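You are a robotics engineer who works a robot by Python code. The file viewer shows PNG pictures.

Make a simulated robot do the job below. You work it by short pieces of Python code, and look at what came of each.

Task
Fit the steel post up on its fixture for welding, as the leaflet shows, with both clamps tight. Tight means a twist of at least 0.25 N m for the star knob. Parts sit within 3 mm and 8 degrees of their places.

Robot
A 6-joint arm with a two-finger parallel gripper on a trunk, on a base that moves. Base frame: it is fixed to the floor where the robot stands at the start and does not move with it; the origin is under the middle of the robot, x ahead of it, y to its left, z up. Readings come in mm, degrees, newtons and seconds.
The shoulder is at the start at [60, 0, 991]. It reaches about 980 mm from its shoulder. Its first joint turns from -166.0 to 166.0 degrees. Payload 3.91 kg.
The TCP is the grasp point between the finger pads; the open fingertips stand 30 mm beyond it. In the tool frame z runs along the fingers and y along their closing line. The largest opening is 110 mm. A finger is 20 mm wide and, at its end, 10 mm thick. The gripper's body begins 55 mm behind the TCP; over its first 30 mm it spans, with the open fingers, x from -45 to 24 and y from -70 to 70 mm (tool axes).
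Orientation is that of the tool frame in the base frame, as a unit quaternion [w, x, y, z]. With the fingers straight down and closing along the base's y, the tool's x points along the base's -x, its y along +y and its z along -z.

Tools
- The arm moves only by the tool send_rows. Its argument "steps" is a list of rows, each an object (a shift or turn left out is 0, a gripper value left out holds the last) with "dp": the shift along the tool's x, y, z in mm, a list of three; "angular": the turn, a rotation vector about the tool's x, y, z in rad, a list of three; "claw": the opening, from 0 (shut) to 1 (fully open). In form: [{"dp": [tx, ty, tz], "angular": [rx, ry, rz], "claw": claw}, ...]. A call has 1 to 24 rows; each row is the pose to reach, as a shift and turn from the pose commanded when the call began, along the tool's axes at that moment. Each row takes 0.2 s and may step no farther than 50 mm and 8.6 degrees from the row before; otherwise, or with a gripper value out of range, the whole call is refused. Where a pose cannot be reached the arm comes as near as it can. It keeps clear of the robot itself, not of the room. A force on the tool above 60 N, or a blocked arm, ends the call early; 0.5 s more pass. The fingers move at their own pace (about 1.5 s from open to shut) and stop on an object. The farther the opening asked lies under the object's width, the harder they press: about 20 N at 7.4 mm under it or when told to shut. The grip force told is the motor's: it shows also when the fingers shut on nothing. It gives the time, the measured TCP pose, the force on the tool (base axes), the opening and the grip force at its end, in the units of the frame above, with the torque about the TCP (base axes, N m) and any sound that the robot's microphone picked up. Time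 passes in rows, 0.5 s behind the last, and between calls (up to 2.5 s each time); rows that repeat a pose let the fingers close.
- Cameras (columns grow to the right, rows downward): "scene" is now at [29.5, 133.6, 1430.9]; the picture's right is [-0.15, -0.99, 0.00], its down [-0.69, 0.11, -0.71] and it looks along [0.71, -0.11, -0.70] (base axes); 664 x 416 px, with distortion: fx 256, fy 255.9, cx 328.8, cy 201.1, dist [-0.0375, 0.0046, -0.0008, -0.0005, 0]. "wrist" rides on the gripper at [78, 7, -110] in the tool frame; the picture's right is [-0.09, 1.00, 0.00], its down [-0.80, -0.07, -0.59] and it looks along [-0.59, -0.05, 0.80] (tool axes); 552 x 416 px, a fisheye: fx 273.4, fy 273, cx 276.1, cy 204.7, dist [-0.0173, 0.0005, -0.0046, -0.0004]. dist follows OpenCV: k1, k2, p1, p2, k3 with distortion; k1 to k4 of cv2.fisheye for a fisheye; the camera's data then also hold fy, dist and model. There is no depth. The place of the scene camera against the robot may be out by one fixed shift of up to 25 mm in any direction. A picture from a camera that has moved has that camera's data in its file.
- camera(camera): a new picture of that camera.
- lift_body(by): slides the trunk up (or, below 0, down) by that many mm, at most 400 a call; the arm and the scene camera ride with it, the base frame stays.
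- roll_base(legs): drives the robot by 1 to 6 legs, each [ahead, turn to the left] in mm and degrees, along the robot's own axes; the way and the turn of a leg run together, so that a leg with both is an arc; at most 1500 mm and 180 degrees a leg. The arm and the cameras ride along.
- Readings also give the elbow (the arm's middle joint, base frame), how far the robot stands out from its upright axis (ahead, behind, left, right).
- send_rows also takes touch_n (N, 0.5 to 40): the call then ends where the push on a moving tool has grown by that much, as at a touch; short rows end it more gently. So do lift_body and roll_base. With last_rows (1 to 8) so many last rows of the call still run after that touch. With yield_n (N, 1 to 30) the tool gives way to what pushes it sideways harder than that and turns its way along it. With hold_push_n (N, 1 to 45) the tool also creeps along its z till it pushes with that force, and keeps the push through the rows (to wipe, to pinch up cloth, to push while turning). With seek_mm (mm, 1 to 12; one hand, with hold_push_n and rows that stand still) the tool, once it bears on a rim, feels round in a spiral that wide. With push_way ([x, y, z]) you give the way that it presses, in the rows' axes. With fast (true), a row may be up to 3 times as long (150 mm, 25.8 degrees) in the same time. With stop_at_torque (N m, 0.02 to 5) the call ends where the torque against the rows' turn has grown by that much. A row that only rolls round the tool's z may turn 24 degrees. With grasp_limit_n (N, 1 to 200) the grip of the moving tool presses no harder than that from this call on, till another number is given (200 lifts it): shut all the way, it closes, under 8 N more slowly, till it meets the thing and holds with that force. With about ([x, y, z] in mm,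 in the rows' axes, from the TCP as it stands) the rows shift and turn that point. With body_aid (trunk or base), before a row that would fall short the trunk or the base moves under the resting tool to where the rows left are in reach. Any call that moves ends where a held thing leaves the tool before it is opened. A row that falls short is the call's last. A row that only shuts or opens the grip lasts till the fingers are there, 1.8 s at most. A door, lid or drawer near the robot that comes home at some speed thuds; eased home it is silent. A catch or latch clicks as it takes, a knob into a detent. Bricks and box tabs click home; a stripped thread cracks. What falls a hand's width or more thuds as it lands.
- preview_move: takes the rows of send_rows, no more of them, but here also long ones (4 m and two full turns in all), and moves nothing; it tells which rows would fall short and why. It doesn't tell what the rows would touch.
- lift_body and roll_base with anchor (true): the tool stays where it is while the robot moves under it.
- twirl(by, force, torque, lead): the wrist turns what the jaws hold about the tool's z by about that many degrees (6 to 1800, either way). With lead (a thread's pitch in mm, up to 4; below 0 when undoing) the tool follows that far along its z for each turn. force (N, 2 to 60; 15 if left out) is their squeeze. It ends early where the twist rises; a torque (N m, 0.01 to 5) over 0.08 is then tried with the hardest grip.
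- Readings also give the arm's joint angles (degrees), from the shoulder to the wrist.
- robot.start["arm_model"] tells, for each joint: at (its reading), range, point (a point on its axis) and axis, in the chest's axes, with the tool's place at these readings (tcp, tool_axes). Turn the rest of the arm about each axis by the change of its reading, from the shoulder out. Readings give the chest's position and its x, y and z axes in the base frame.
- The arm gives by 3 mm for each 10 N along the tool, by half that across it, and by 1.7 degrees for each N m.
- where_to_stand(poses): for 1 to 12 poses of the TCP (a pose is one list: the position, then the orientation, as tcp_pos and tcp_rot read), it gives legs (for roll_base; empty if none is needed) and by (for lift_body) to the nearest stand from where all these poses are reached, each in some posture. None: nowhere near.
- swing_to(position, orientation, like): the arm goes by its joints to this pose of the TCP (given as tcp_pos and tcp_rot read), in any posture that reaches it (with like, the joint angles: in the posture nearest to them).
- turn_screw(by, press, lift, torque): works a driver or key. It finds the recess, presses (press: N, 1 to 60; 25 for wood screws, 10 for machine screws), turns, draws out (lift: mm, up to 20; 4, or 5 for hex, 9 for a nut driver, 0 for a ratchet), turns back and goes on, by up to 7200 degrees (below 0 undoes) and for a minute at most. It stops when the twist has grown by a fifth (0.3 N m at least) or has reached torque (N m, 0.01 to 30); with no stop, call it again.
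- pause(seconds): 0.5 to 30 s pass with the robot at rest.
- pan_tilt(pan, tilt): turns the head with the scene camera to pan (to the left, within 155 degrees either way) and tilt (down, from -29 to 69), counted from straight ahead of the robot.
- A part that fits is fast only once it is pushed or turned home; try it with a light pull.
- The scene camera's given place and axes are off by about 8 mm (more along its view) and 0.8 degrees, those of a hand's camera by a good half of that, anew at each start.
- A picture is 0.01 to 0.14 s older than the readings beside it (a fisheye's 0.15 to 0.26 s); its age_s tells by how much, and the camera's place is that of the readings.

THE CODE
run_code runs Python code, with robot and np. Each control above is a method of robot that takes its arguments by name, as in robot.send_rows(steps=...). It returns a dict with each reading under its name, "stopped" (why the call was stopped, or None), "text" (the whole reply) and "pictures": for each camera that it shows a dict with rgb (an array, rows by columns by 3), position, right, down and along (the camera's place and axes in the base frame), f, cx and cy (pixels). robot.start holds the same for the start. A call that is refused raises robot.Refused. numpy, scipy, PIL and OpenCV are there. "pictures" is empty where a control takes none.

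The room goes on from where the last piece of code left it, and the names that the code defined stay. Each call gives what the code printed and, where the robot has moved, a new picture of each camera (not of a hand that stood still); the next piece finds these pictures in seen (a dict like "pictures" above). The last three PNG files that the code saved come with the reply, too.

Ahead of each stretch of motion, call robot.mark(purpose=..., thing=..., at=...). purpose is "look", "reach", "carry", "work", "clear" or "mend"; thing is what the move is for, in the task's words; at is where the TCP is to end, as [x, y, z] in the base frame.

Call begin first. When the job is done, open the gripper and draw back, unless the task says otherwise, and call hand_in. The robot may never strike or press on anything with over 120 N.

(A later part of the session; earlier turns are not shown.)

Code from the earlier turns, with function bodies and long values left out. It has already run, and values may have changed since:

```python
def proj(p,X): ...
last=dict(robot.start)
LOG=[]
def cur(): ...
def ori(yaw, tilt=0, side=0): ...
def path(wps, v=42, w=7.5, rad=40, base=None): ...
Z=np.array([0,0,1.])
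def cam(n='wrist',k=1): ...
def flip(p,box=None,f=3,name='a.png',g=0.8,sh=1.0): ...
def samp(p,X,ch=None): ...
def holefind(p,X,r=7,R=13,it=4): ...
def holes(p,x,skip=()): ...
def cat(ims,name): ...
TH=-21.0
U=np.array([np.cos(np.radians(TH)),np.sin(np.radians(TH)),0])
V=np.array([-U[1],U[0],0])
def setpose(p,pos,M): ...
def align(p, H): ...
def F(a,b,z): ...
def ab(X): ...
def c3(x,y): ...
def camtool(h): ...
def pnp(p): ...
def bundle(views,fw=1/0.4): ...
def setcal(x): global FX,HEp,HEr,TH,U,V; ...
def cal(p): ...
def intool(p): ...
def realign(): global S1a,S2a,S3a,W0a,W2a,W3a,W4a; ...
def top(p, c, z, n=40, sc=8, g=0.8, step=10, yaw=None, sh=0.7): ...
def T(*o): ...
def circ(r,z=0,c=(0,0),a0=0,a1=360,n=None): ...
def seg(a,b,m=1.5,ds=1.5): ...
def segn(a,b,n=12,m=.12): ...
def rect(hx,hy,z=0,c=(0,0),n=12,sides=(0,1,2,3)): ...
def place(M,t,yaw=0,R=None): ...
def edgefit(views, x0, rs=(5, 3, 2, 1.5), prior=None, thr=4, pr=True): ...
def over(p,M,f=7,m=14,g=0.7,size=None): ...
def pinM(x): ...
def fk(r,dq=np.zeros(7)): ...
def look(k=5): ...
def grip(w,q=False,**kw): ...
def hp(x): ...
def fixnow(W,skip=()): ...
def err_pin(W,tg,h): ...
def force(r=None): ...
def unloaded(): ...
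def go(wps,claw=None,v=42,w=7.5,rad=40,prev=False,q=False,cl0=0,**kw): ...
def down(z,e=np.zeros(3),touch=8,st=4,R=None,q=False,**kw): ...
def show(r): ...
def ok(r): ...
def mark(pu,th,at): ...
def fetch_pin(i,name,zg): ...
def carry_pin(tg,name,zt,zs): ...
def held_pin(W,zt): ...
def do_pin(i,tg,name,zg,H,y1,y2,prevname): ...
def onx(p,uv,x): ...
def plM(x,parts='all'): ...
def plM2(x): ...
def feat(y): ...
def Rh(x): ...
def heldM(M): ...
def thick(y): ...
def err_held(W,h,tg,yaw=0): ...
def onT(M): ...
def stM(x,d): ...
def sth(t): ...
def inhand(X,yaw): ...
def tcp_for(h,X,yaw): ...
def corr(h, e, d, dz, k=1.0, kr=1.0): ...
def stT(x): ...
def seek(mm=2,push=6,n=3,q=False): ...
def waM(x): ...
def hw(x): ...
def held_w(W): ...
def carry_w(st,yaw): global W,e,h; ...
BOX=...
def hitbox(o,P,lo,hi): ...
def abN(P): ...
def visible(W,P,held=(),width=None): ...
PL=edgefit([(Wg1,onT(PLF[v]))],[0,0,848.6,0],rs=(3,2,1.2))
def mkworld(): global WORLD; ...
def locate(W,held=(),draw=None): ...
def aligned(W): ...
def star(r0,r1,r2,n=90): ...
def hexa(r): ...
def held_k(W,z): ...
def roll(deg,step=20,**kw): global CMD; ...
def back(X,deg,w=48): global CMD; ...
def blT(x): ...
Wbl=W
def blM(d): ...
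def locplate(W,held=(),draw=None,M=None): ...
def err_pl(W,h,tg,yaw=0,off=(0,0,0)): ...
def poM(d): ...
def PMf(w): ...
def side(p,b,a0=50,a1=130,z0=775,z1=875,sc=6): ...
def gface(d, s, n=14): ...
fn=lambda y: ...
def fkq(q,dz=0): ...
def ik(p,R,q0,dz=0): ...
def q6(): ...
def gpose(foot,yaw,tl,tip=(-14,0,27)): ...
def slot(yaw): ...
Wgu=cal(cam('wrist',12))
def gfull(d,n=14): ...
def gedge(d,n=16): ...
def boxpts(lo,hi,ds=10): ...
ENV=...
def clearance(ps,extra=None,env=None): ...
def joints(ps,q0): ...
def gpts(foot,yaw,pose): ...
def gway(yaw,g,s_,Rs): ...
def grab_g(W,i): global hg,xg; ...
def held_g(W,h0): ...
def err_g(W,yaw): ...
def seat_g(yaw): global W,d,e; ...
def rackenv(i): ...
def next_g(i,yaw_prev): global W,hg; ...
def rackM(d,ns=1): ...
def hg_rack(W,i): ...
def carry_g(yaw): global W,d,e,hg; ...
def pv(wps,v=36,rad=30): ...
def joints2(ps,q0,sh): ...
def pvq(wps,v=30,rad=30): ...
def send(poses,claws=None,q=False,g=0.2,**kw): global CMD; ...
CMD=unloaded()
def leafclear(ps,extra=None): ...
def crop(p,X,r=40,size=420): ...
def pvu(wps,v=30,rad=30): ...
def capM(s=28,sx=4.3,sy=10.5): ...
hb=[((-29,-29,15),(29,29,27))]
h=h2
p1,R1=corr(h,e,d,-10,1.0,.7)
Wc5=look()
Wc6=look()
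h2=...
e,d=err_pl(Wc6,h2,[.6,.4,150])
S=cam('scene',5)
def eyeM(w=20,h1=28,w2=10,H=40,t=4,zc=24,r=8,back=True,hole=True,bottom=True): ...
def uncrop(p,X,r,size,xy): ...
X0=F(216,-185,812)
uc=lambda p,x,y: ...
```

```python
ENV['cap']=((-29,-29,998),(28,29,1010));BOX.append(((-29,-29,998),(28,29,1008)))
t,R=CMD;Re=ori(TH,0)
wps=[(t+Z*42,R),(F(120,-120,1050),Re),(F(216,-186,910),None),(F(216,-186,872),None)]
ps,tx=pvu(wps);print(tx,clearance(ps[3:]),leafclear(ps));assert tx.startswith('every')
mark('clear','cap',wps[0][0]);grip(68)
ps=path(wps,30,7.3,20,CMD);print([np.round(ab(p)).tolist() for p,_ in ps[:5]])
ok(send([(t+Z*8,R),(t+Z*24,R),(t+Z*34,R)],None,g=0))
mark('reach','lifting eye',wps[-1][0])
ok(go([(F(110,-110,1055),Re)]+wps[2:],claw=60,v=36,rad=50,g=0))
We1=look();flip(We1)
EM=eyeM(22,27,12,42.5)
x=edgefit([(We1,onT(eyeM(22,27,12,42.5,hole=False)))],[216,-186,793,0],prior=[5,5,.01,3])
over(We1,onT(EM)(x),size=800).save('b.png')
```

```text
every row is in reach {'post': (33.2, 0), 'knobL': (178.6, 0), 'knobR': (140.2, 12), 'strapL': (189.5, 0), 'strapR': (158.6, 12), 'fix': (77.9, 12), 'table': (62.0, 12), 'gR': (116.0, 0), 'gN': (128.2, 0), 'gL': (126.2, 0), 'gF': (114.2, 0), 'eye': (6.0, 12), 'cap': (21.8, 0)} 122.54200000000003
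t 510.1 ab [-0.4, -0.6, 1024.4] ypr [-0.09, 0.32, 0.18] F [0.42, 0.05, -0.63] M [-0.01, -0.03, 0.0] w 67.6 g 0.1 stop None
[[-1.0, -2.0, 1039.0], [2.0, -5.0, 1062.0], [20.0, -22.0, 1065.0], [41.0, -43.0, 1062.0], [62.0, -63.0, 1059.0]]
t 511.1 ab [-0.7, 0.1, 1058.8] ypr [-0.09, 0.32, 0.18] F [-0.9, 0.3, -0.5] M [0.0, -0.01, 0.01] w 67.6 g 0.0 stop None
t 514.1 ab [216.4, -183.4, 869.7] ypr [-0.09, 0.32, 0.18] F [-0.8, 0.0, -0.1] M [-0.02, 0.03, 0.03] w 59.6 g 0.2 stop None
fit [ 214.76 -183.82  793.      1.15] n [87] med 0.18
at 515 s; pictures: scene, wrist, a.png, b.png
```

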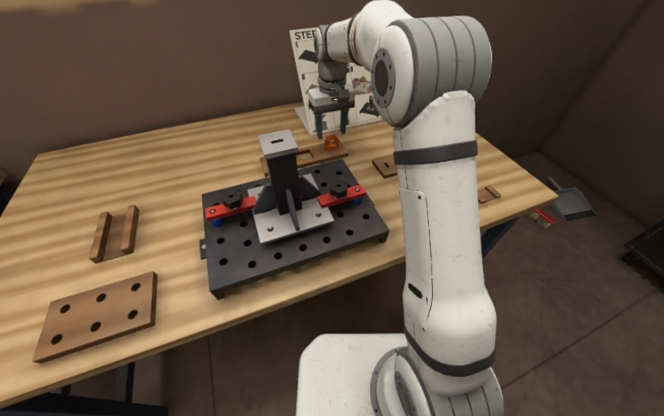

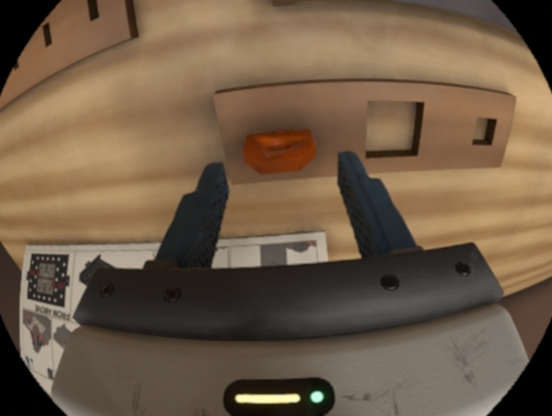

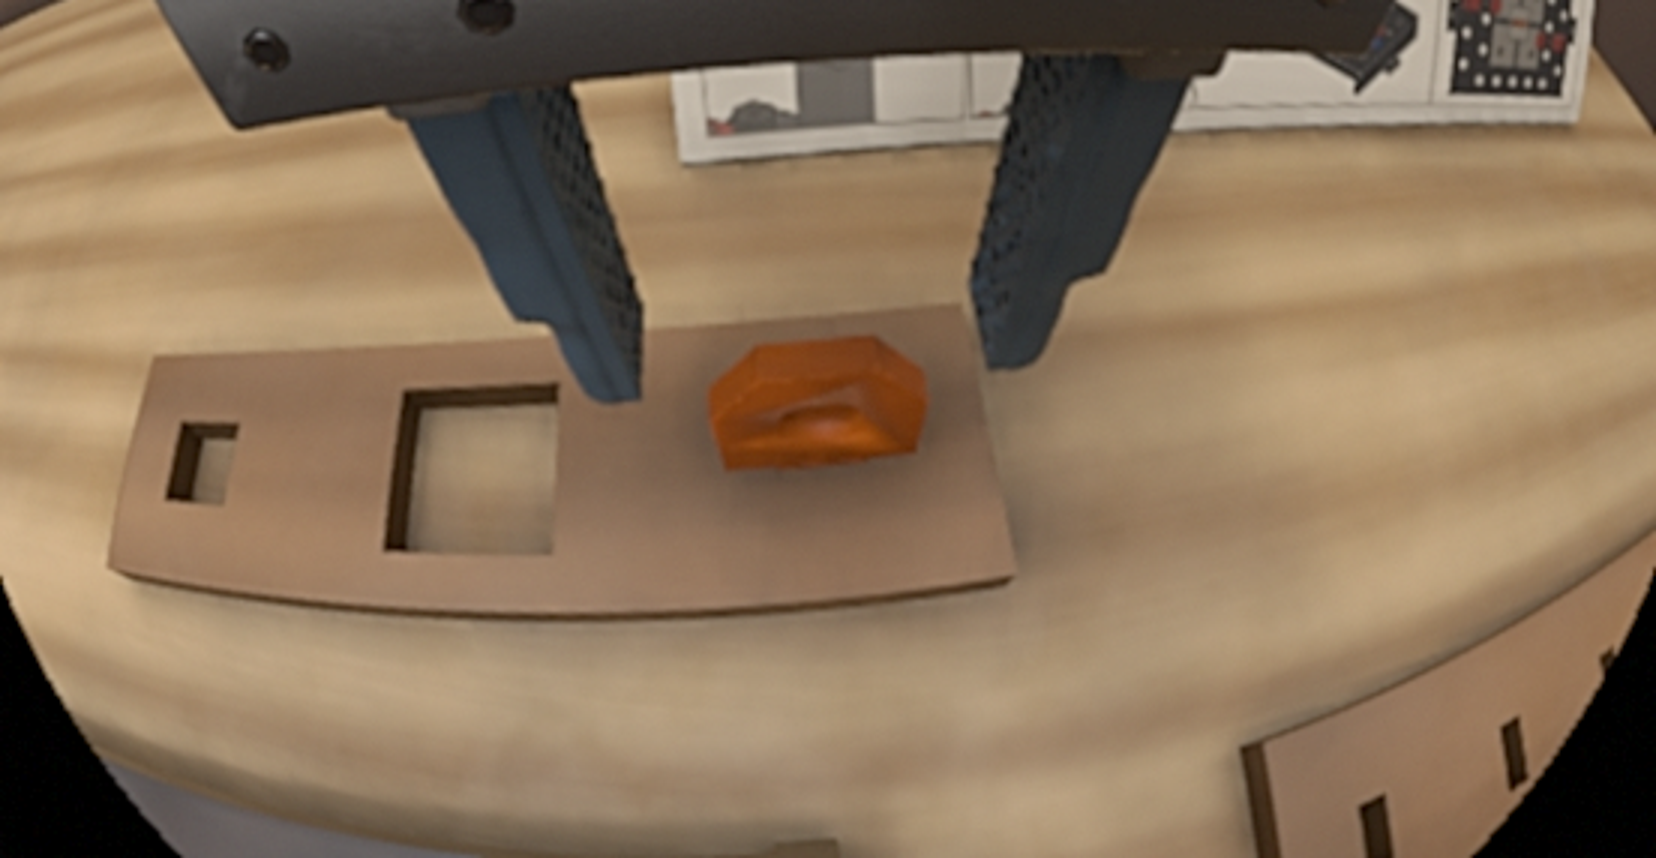

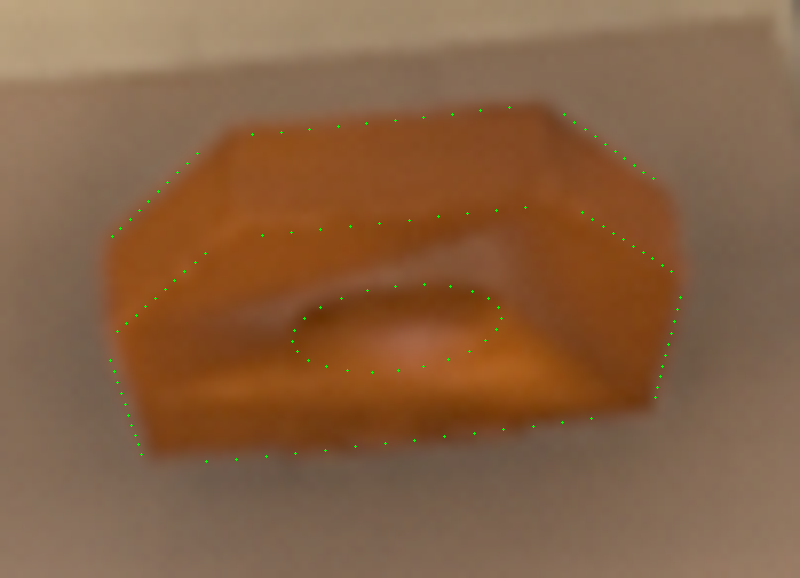

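```python
xe=edgefit([(We1,lambda x:onT(eyeM(22,x[4],x[5],x[6],x[7],hole=False))(x))],[*x,27,12,42.5,4],rs=(2,1.3),prior=[5,5,2,3,2,2,2,.05])
t,R=cur();tg=F(xe[0],xe[1],827.5);Rt=ori(TH+xe[3],0)
e=CMD[0]-t;print(e)
mark('reach','lifting eye',tg)
ok(go([(tg+e*.6,Rt)],v=16,g=0))
We2=look()
xe2=edgefit([(We2,lambda x:onT(eyeM(22,x[4],x[5],x[6],x[7],hole=False))(x))],xe,rs=(4,2,1.3),prior=[5,5,2,3,2,2,2,.05])
h0=inhand(F(*xe2[:3]),TH+xe2[3]);print(h0)
over(We2,onT(eyeM(22,*xe2[4:8]))(xe2),size=800).save('b.png')
if abs(h0[0])<3 and abs(h0[1])<1.2 and h0[2]>31.5:
    grip(0);We3=look();flip(We3)
```

```text
fit [ 215.78 -184.16  791.36    0.33   27.05   11.09   43.15    4.01] n [85] med 0.12
[-1.23 -2.42  2.1 ]
t 516.0 ab [216.7, -184.3, 827.6] ypr [0.39, 0.09, 0.13] F [0.3, 0.5, 1.1] M [0.01, -0.01, 0.02] w 59.6 g 0.1 stop None
fit [ 215.78 -185.07  793.17    0.6    28.33   11.16   44.41    4.  ] n [94] med 0.18
[ 0.98 -0.73 34.03  0.22  0.09 -0.13]
t 517.7 ab [217.0, -184.6, 827.7] ypr [0.39, 0.09, 0.13] F [-0.09, 0.16, 0.38] M [0.04, -0.04, -0.02] w 43.7 g 20.0 stop None
at 518 s; pictures: scene, wrist, b.png, a.png
```

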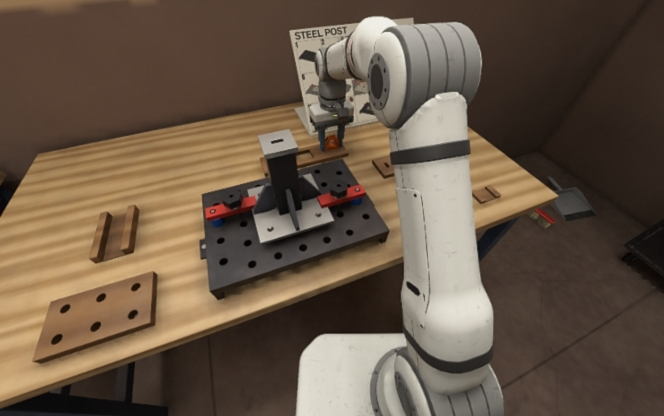

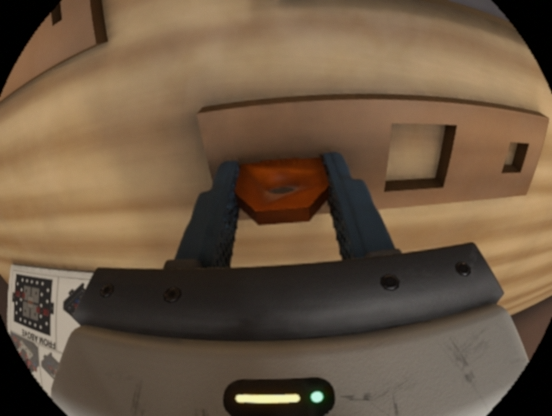

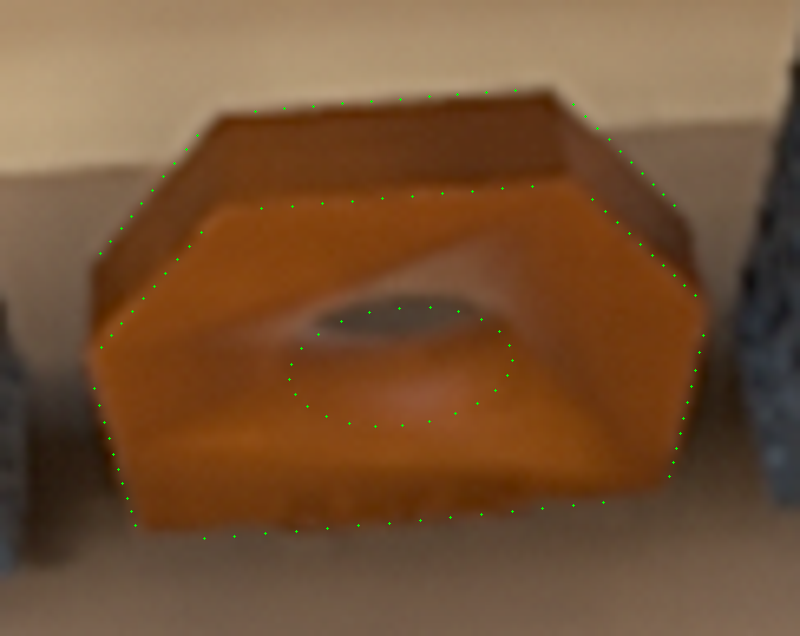

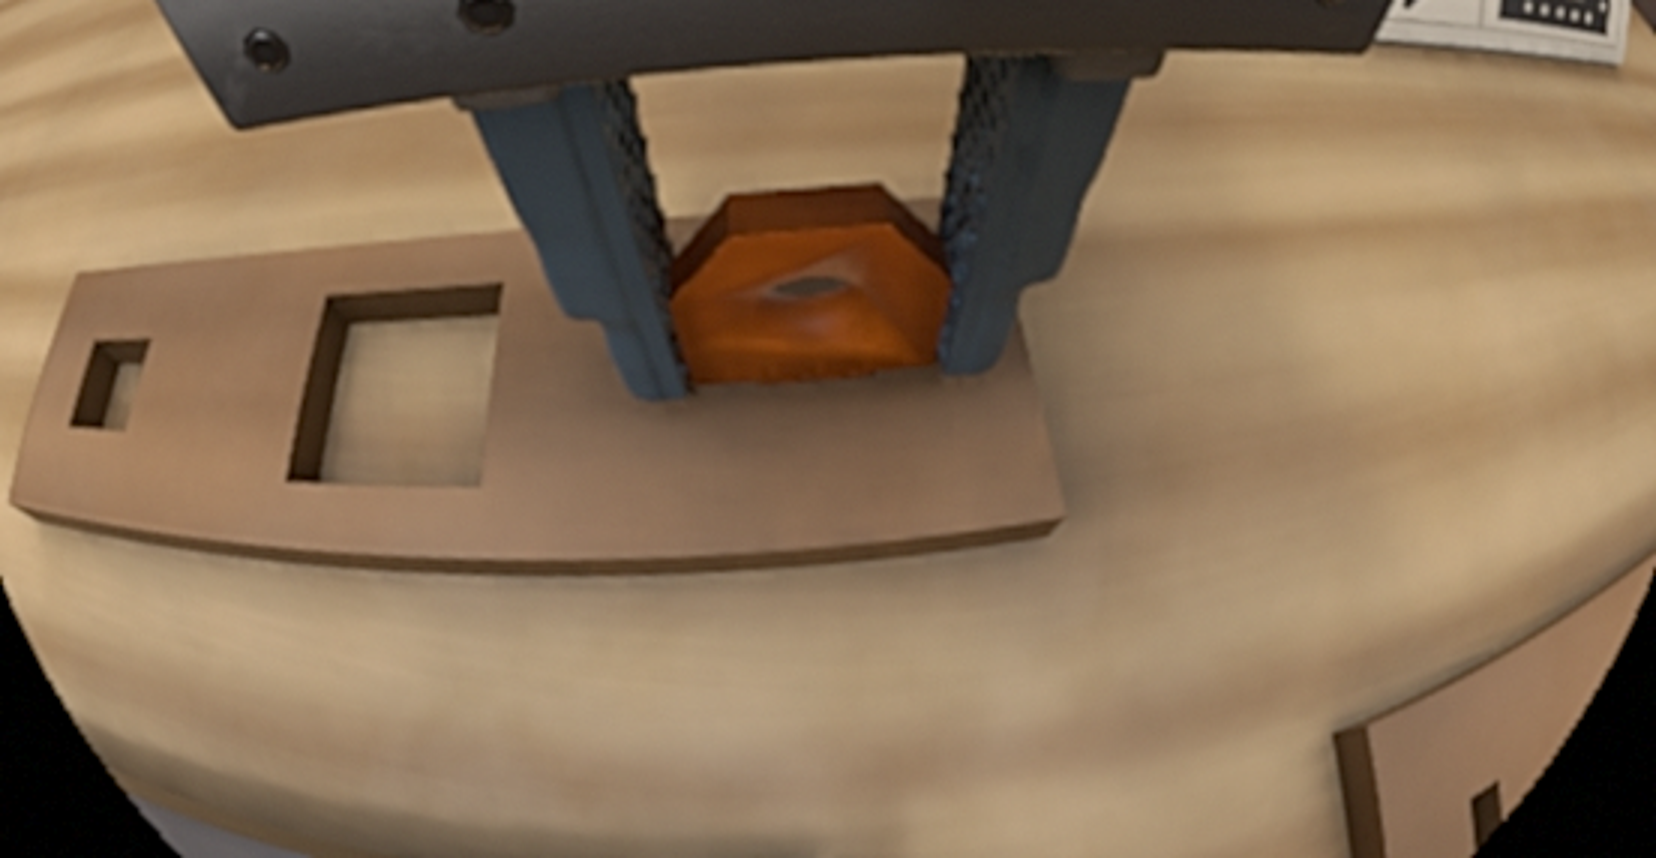

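```python
def eyeE():
    P=[(22,28),(11,44),(-11,44),(-22,28)];L=[segn((s,*P[i]),(s,*P[i+1]),10,.2) for i in range(3) for s in (-4,4)]
    return np.vstack(L+[segn((-4,22,0),(-4,10,0),8,.2),segn((-4,-22,0),(-4,-10,0),8,.2)])
EE=eyeE();h0[1]=0
he=edgefit([(intool(We3),heldM(EE))],h0,rs=(3,2,1.3),prior=[3,.2,.3,2,1,.3])
CT=F(PL[0]+.6,PL[1]+0,1008.8)
p,R=tcp_for(he,CT+Z*20,TH)
t,R0=CMD
mark('carry','lifting eye',p)
ok(send([(t+Z*k,R0) for k in (4,10,18,30)],None,g=0))
wps=[(t+Z*90,R0),(F(100,-85,1090),R),(p+Z*18,R),(p,R)]
ENV.pop('eye')
ps,tx=pvu(wps);print(tx,clearance(ps,heldM(np.vstack([EE,rect(4,10,-12)]))(he)[:,:3]),leafclear(ps));joints(ps,q6())
assert tx.startswith('every') and abs(last['force'][2])<4
ok(go(wps,v=34,rad=40,g=0))
We4=look();flip(We4)
S=cam('scene',5);crop(S,F(0,0,1025),50,700).save('b.png')
```

```text
fit [ 0.83  0.   34.08 -0.06  0.05 -0.13] n [76] med 0.07
t 519.5 ab [215.6, -183.0, 856.5] ypr [0.39, 0.09, 0.13] F [-0.4, -0.3, -0.8] M [0.0, 0.0, 0.02] w 43.7 g 19.6 stop None
every row is in reach {'post': (17.8, 16), 'knobL': (147.8, 16), 'knobR': (139.5, 0), 'strapL': (163.3, 16), 'strapR': (157.9, 0), 'fix': (77.3, 0), 'table': (45.5, 0), 'gR': (99.1, 16), 'gN': (100.4, 16), 'gL': (99.2, 16), 'gF': (100.1, 16), 'cap': (6.8, 16)} 122.58138923678513
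n 17 min [-38.  -1.  71.   0.  73.  -7.   0.] max [-15.  32.  91.   0.  96.  16.   0.] step [3. 3. 4. 0. 3. 3. 0.]
t 523.1 ab [0.7, -0.2, 1062.6] ypr [0.39, 0.09, 0.13] F [1.1, 0.3, -0.9] M [0.01, 0.01, -0.03] w 43.7 g 20.4 stop None
at 524 s; pictures: scene, wrist, a.png, b.png
```

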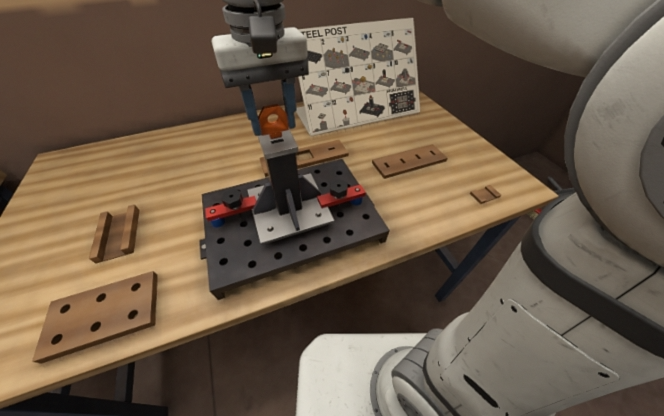

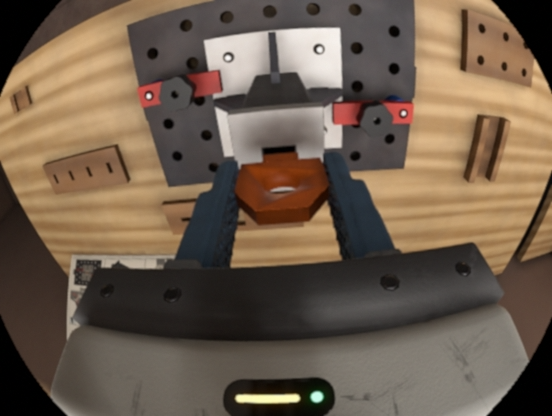

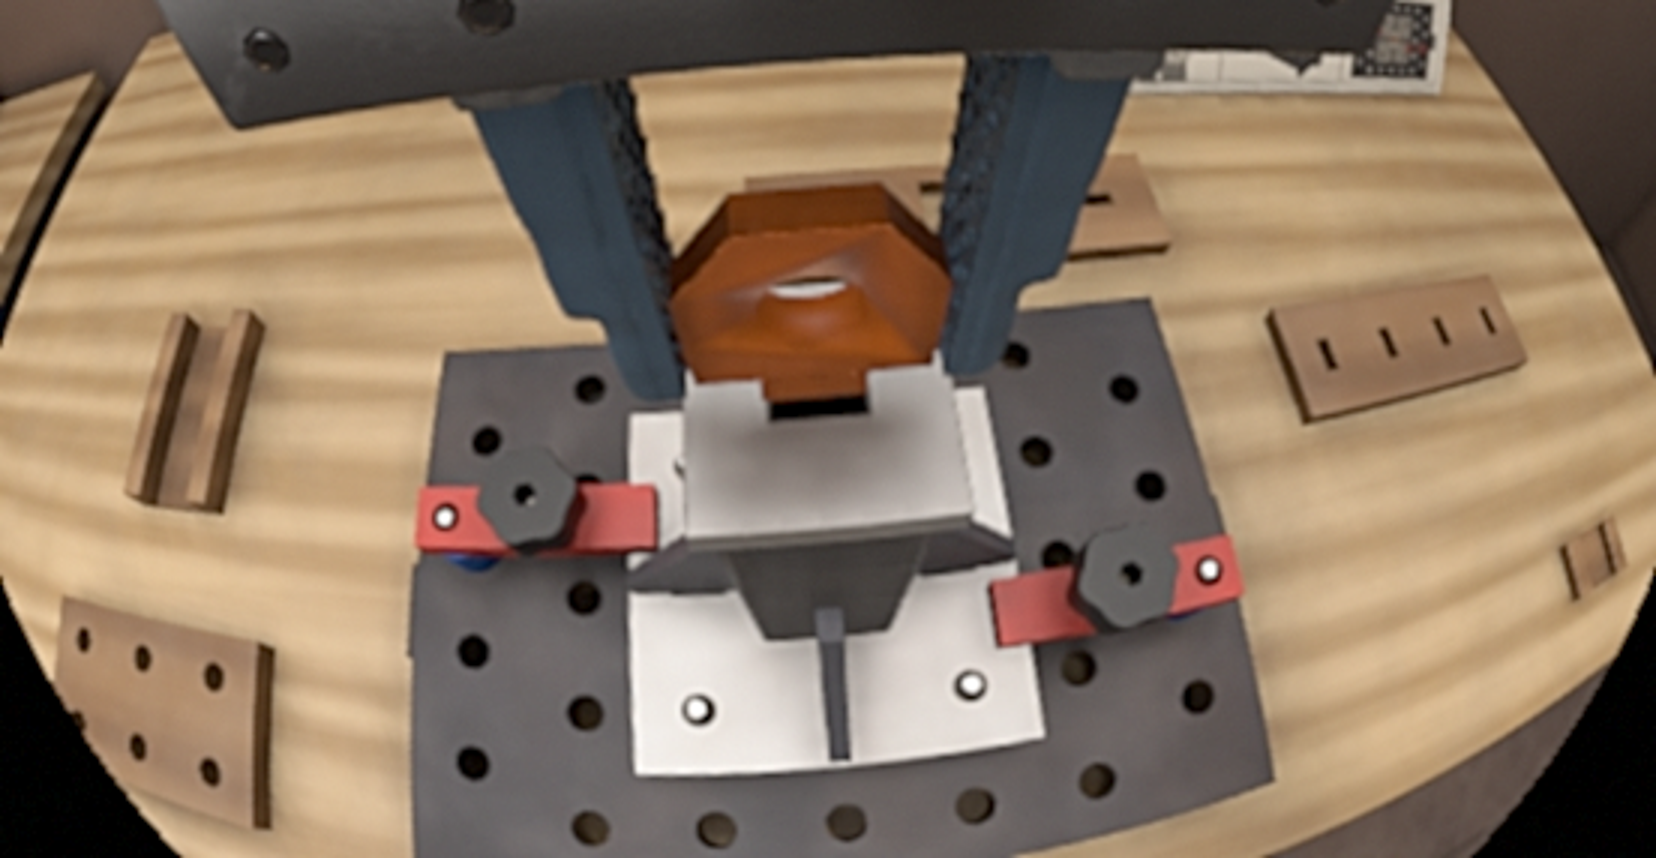

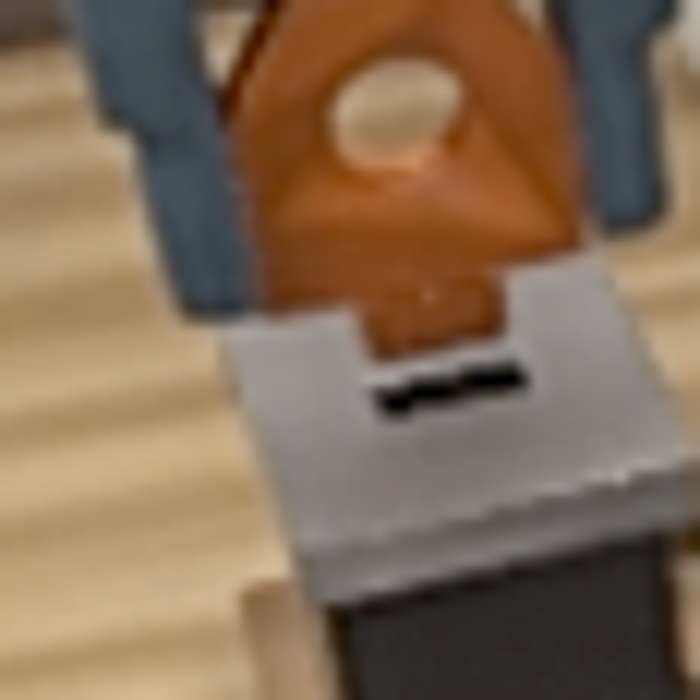

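```python
he2=edgefit([(intool(We4),heldM(EE))],he,rs=(2,1.3),prior=[3,.2,.1,2,1,.3])
CN=np.vstack([segn((-28,28,0),(0,28,0),14),segn((-28,-28,0),(0,-28,0),14),segn((-28,28,0),(-28,-28,0),20),segn((-4.3,10.3,0),(-4.3,-10.3,0),14,.2)])
hbe=[((-4,-23,-12),(6,23,45))]
x=locplate(We4,hbe)
xk=edgefit([(We4,onT(CN))],[x[0]+.6,x[1],x[2]+160,0],rs=(3,2,1.3),prior=[3,3,5,2])
def errcap(W,z):
    xk=edgefit([(W,onT(CN))],[x[0]+.6,x[1],z,0],rs=(3,2,1.3),prior=[3,3,.01,2]);W2=dict(W);W2['pl']=xk
    return xk,err_pl(W2,he2,[0,0,0],0,(0,0,-10))
for z in (xk[2],1008.8,x[2]+160):xk_,(e,d)=errcap(We4,z)
t,R=We4['tcp'];Mh=place(heldM(np.vstack([EE,segn((-4,10,-10),(-4,-10,-10),10,0)]))(he2),t,R=R)
over(We4,np.vstack([onT(CN)(xk_),Mh]),size=1000).save('a.png')
```

```text
fit [ 0.66 -0.03 34.09 -0.04 -0.11 -0.09] n [76] med 0.06
plate 82 [ 0.52 -0.92  1.65 -0.  ]
fit [   0.35   -1.18 1010.54   -0.14] n [61] med 0.03
fit [   0.35   -1.17 1010.54   -0.14] n [61] med 0.05
err ab [ 0.05 -1.02 -8.08] part yaw,pitch,roll [ 0.48 -0.21  0.04]
fit [   0.92   -1.44 1008.8    -0.03] n [62] med 0.08
err ab [ 0.62 -1.29 -9.81] part yaw,pitch,roll [ 0.37 -0.21  0.04]
fit [   0.36   -1.18 1010.51   -0.14] n [61] med 0.04
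err ab [ 0.06 -1.02 -8.1 ] part yaw,pitch,roll [ 0.49 -0.21  0.04]
at 524 s; pictures: a.png
```

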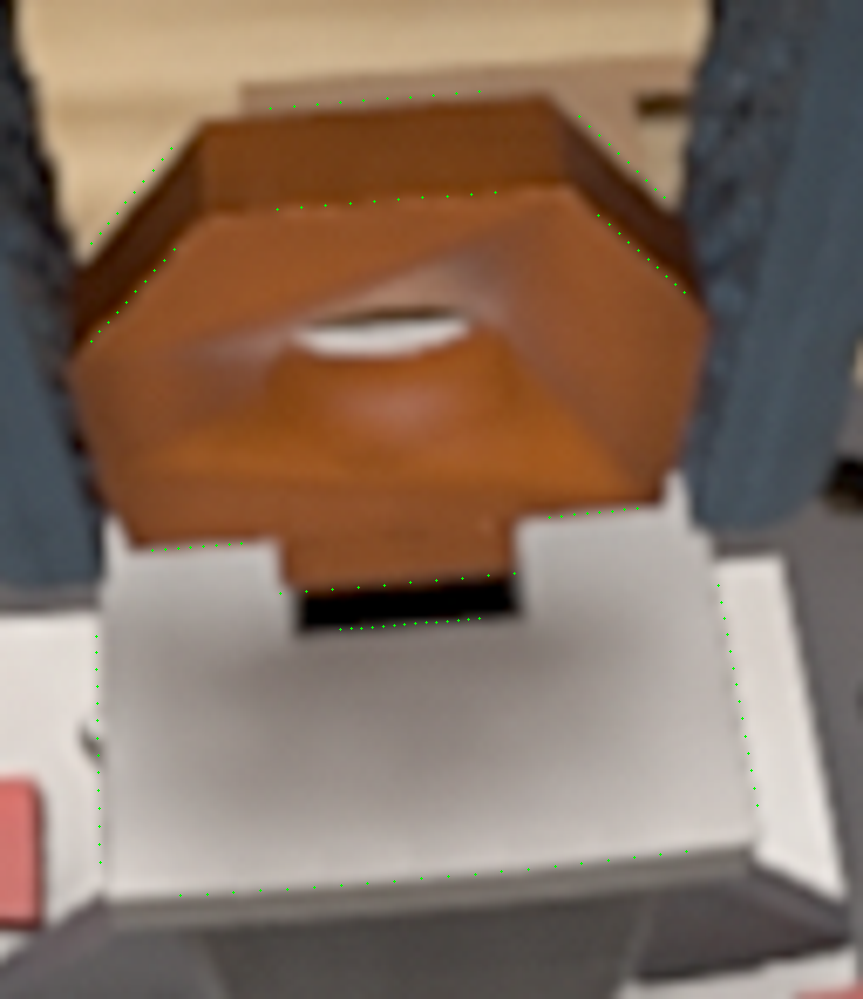

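```python
he=he2
p1,R1=corr(he,.2*U-.8*V,[.4,0,0],-6,.7,.7)
mark('carry','lifting eye',p1-Z*13)
ok(go([(p1,R1)],v=6,g=0))
We5=look();x=locplate(We5,hbe)
CN=np.vstack([segn((-28,28,0),(-4,28,0),14),segn((-28,-28,0),(-4,-28,0),14),segn((-28,28,0),(-28,-28,0),20)])
xk,(e,d)=errcap(We5,x[2]+160)
e=e+.15*U+.25*V;e[2]=0
if np.linalg.norm(e)<1.6:
    down(CMD[0][2]-17,e*.7,touch=6,st=3)
    We6=look();x=locplate(We6,hbe);show(last)
    he2=edgefit([(intool(We6),heldM(EE))],he,rs=(3,2,1.3),prior=[3,.2,.5,2,5,.3])
    xk,(e,d)=errcap(We6,x[2]+160);flip(We6)
S=cam('scene',5);crop(S,F(0,0,1020),50,700).save('b.png')
```

```text
t 524.5 ab [0.6, 0.3, 1056.4] ypr [0.03, 0.32, 0.18] F [-0.2, -0.1, -1.5] M [-0.01, 0.01, -0.03] w 43.7 g 19.7 stop None
plate 81 [ 0.65 -0.26  0.68  0.12]
fit [  -0.13   -0.57 1009.53   -0.05] n [46] med 0.04
err ab [-0.48 -1.05 -2.28] part yaw,pitch,roll [ 0.03 -0.43  0.08]
t 526.9 ab [1.5, -1.2, 1042.3] ypr [0.03, 0.32, 0.18] F [0.5, 0.5, 0.2] M [-0.02, 0.04, -0.01] w 43.7 g 19.6 stop stopped in row 6: the force on the tool changed by as much as was asked; the commanded pose now lies on the row's line, as far along as the tool got
   > stopped in row 6: the force on the tool changed by as much as was asked; the commanded pose now lies on the row's line, as far along as the tool got
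plate 81 [ 1.12 -0.79 -0.45  0.09]
t 527.4 ab [1.5, -1.2, 1042.3] ypr [0.03, 0.32, 0.18] F [0.28, 0.33, 0.8] M [0.0, -0.01, 0.0] w 43.7 g 20.2 stop None
fit [ 0.73 -0.05 34.17 -0.05  0.15 -0.07] n [76] med 0.05
fit [   0.48   -1.15 1008.41    0.02] n [47] med 0.03
err ab [-0.48 -0.07 10.28] part yaw,pitch,roll [-0.04 -0.16  0.1 ]
at 527 s; pictures: scene, wrist, a.png, b.png
```

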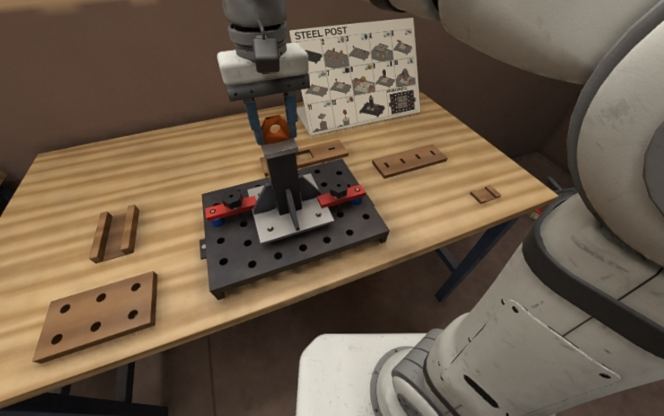

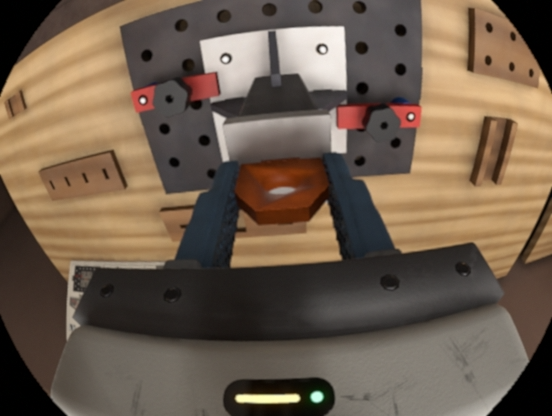

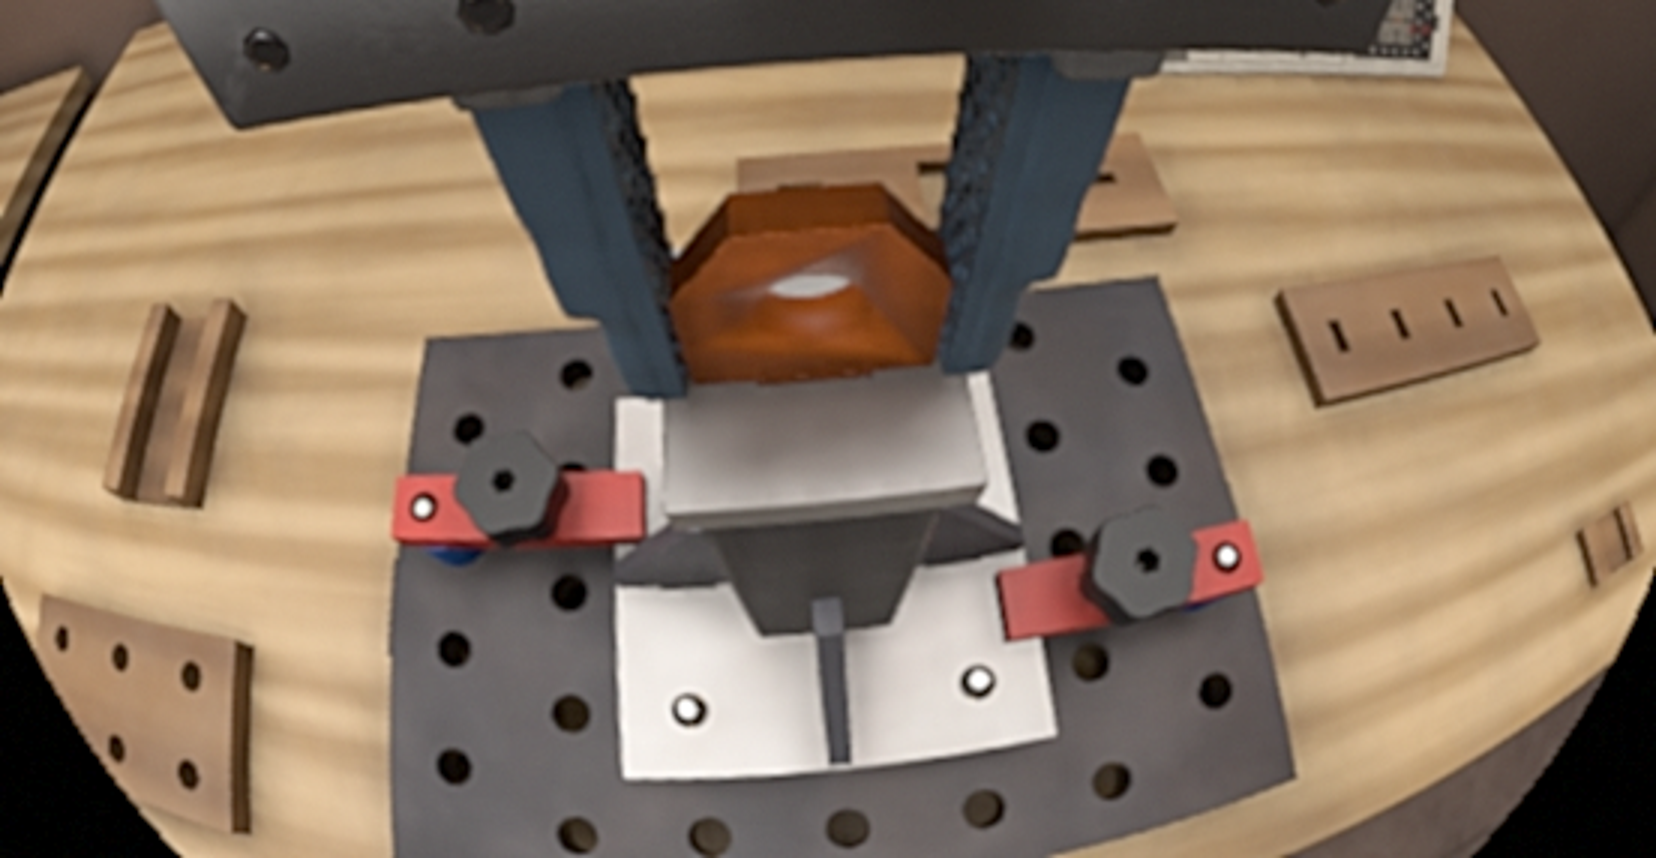

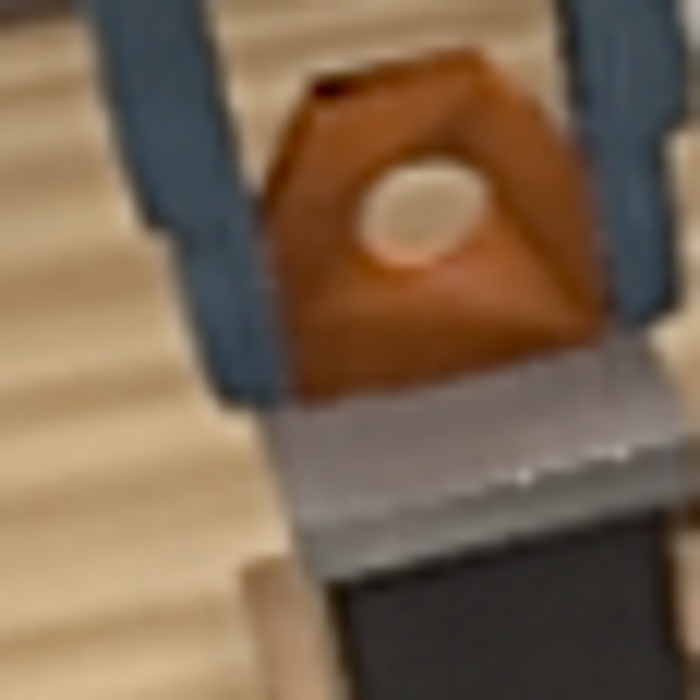

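```python
ENV['eye']=((-5,-23,1008),(5,22,1054))
t,R=CMD
wps=[(t+Z*62,R),(F(130,-150,1100),ori(TH+35,0))]
ps,tx=pvu(wps);print(tx,clearance(ps[3:]),leafclear(ps));assert tx.startswith('every')
mark('clear','lifting eye',wps[-1][0]);grip(58)
ok(go(wps,v=26,rad=12,g=0))
Wf=look(7);Sf=cam('scene',7)
flip(Wf);crop(Sf,F(0,0,920),170,1000).save('b.png')
```

```text
every row is in reach {'post': (74.0, 1), 'knobL': (204.6, 0), 'knobR': (188.5, 1), 'strapL': (221.5, 0), 'strapR': (213.5, 0), 'fix': (245.0, 7), 'table': (290.0, 7), 'gR': (154.8, 0), 'gN': (158.9, 0), 'gL': (158.0, 0), 'gF': (154.7, 1), 'cap': (63.0, 1), 'eye': (20.1, 0)} 249.6362828774667
t 528.0 ab [-0.2, -1.3, 1041.7] ypr [0.03, 0.32, 0.18] F [0.19, -0.16, 0.45] M [-0.02, -0.04, -0.01] w 57.5 g 0.2 stop None
t 530.9 ab [127.3, -150.3, 1098.8] ypr [34.92, -0.19, 0.37] F [-0.2, 1.0, 0.0] M [0.03, -0.01, -0.02] w 57.5 g 0.1 stop None
at 531 s; pictures: scene, wrist, a.png, b.png
```

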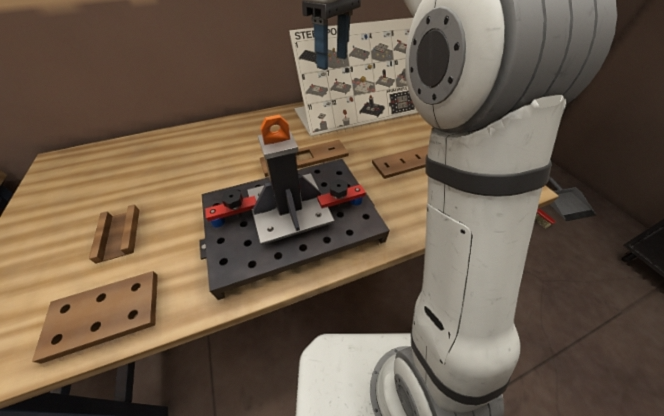

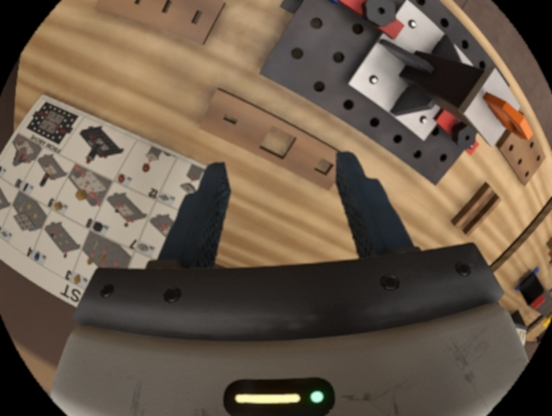

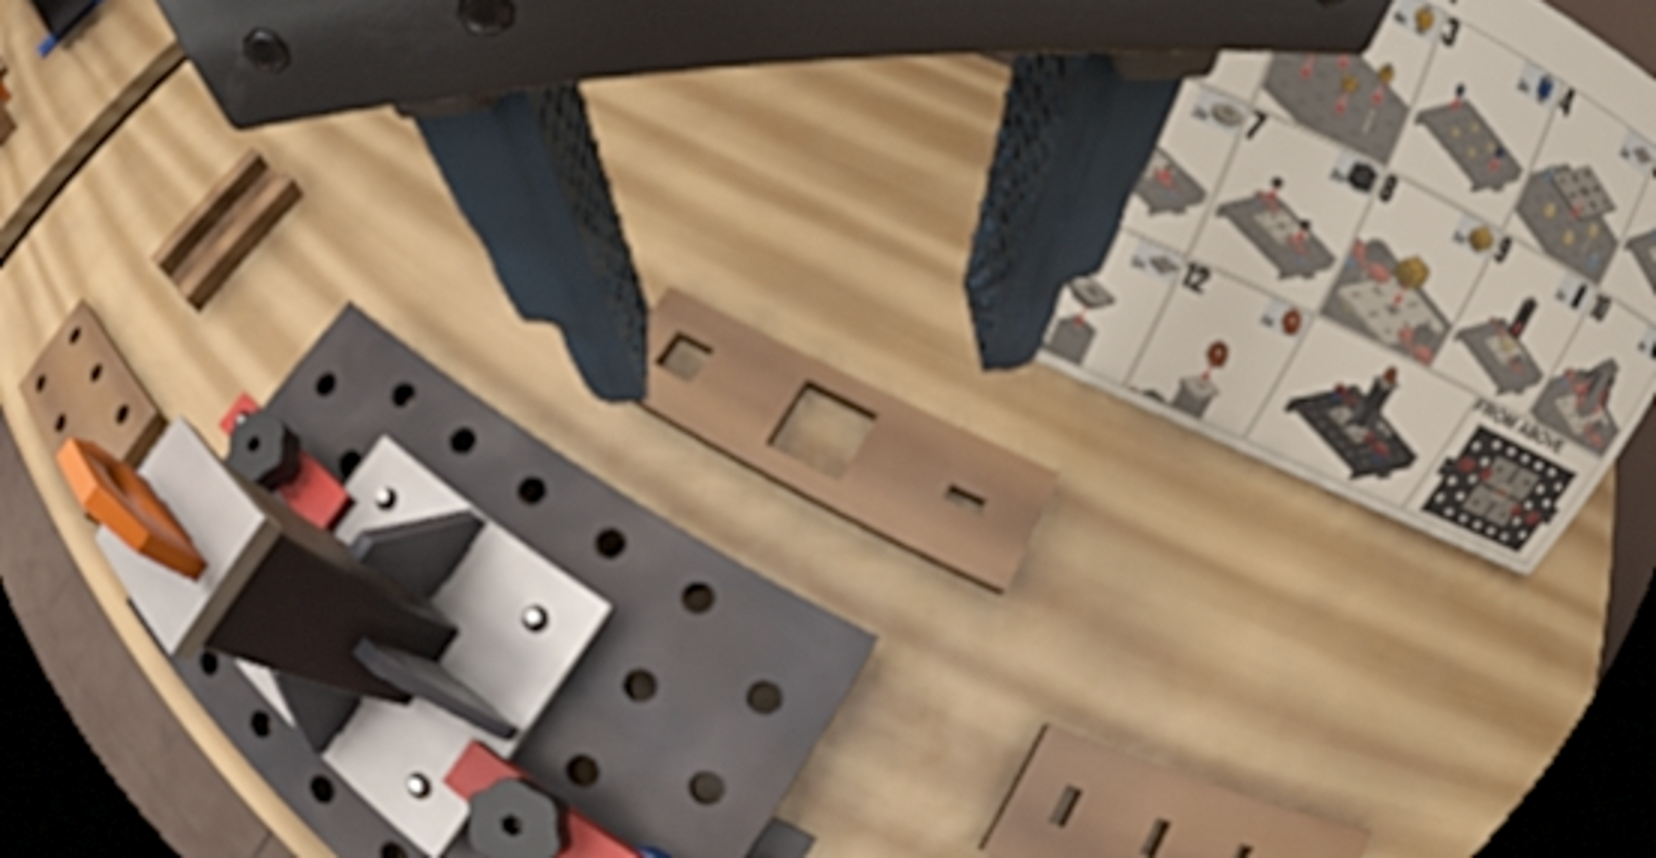

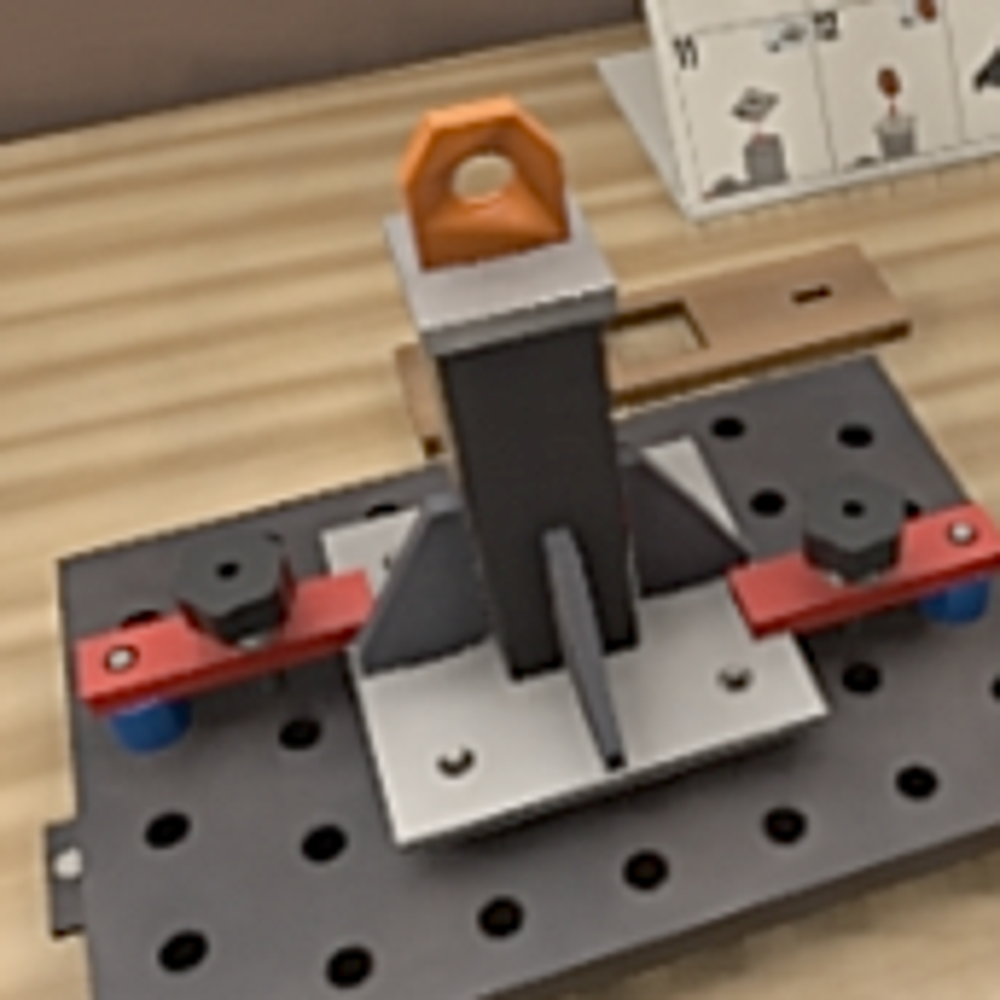

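```python
x=locplate(Wf,[])
def gus(yaw):
    P=[(25.5,0),(25.5,70),(34,70),(71,8),(71,0)];M=np.vstack([segn((P[i][0],s,P[i][1]),(P[i+1][0],s,P[i+1][1]),6,0) for i in range(4) for s in(-4,4)]);return place(M,np.zeros(3),yaw)
A=np.vstack([gus(0),gus(-90),rect(75,75,0),rect(28,28,160),place(EE,np.array([0,0,160.]),0)])
over(Wf,onT(A)(x),size=1300,g=.55).save('a.png')
known=('tcp_pos','tcp_rot','force:','grasp_force','joint angles','elbow','trunk travel','robot x','stands out','chest','head pan','joints allow','mean force')
for r in LOG:
    tx=r.get('text','')
    if any(k in tx for k in ('twist','torque','rolled','crack','thud')):print(np.round(ab(r['tcp_pos'])),' | '.join(l for l in tx.splitlines() if not l.startswith(known)))
```

```text
plate 94 [ 0.48 -0.79  0.55  0.03]
[ 23. 105. 896.] time_s: 305.9 | moment: [0.02, 0.01, 0.03] | width: 59.0 | fingers rolled: 1365.0 | strokes: 10 | stopped: the twist at the wrist rose to the torque asked for
[ -26. -106.  902.] time_s: 377.5 | moment: [-0.03, 0.01, 0.01] | width: 59.0 | fingers rolled: 1159.0 | strokes: 9 | stopped: the twist at the wrist rose to the torque asked for
[ -25. -106.  902.] time_s: 379.9 | moment: [0.06, -0.08, -0.26] | width: 38.2 | stopped in row 3: the torque grew by the amount asked; the commanded pose is now the measured one
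at 531 s; pictures: a.png
```

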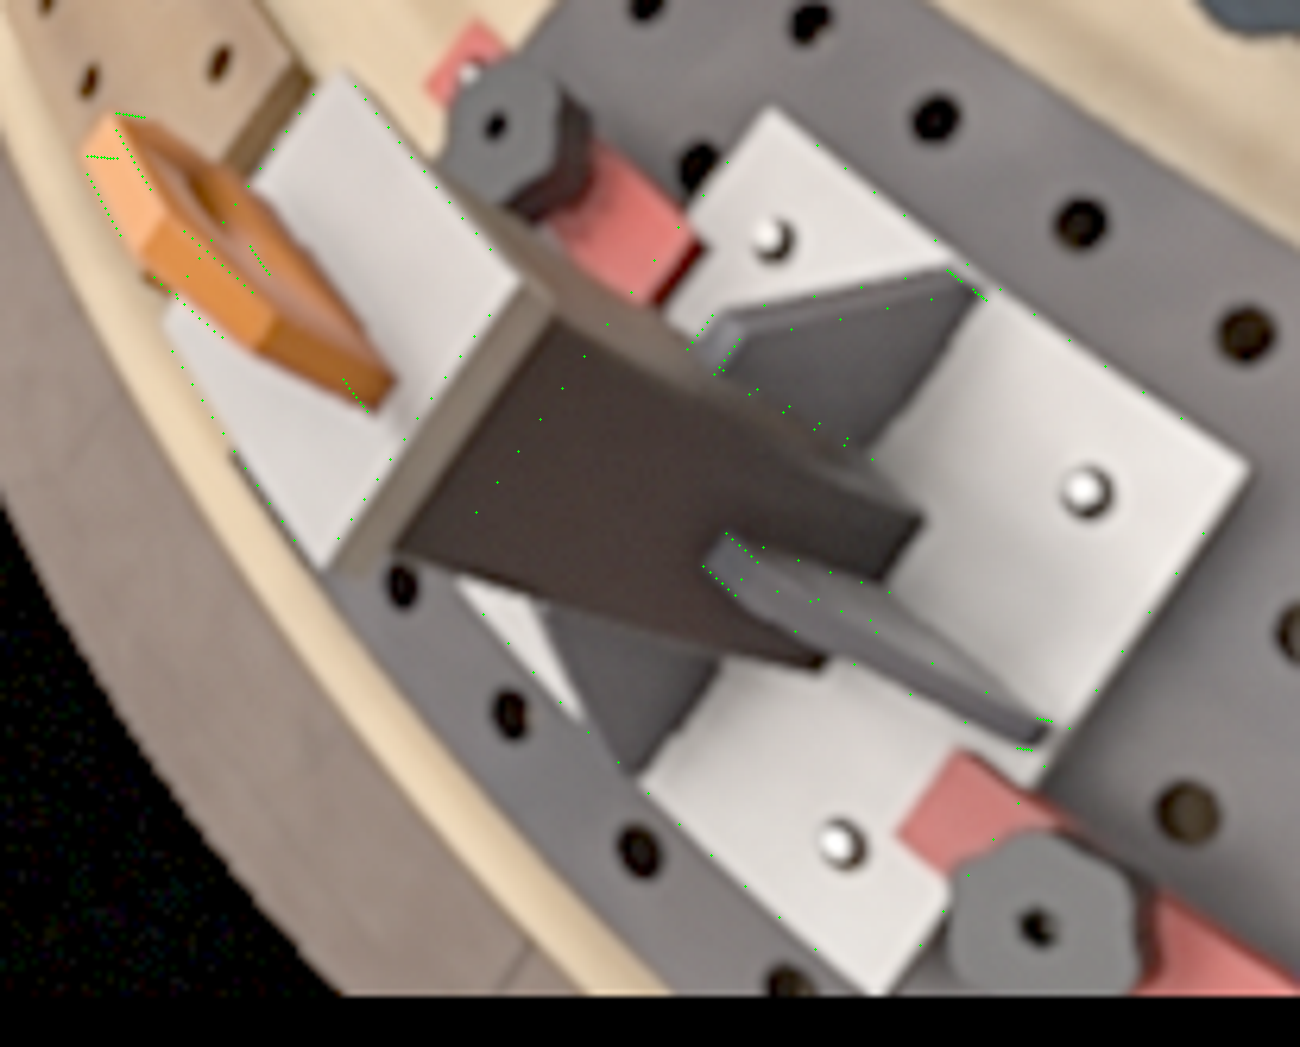

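Request:
hand_in()

```text
Handed in.
```

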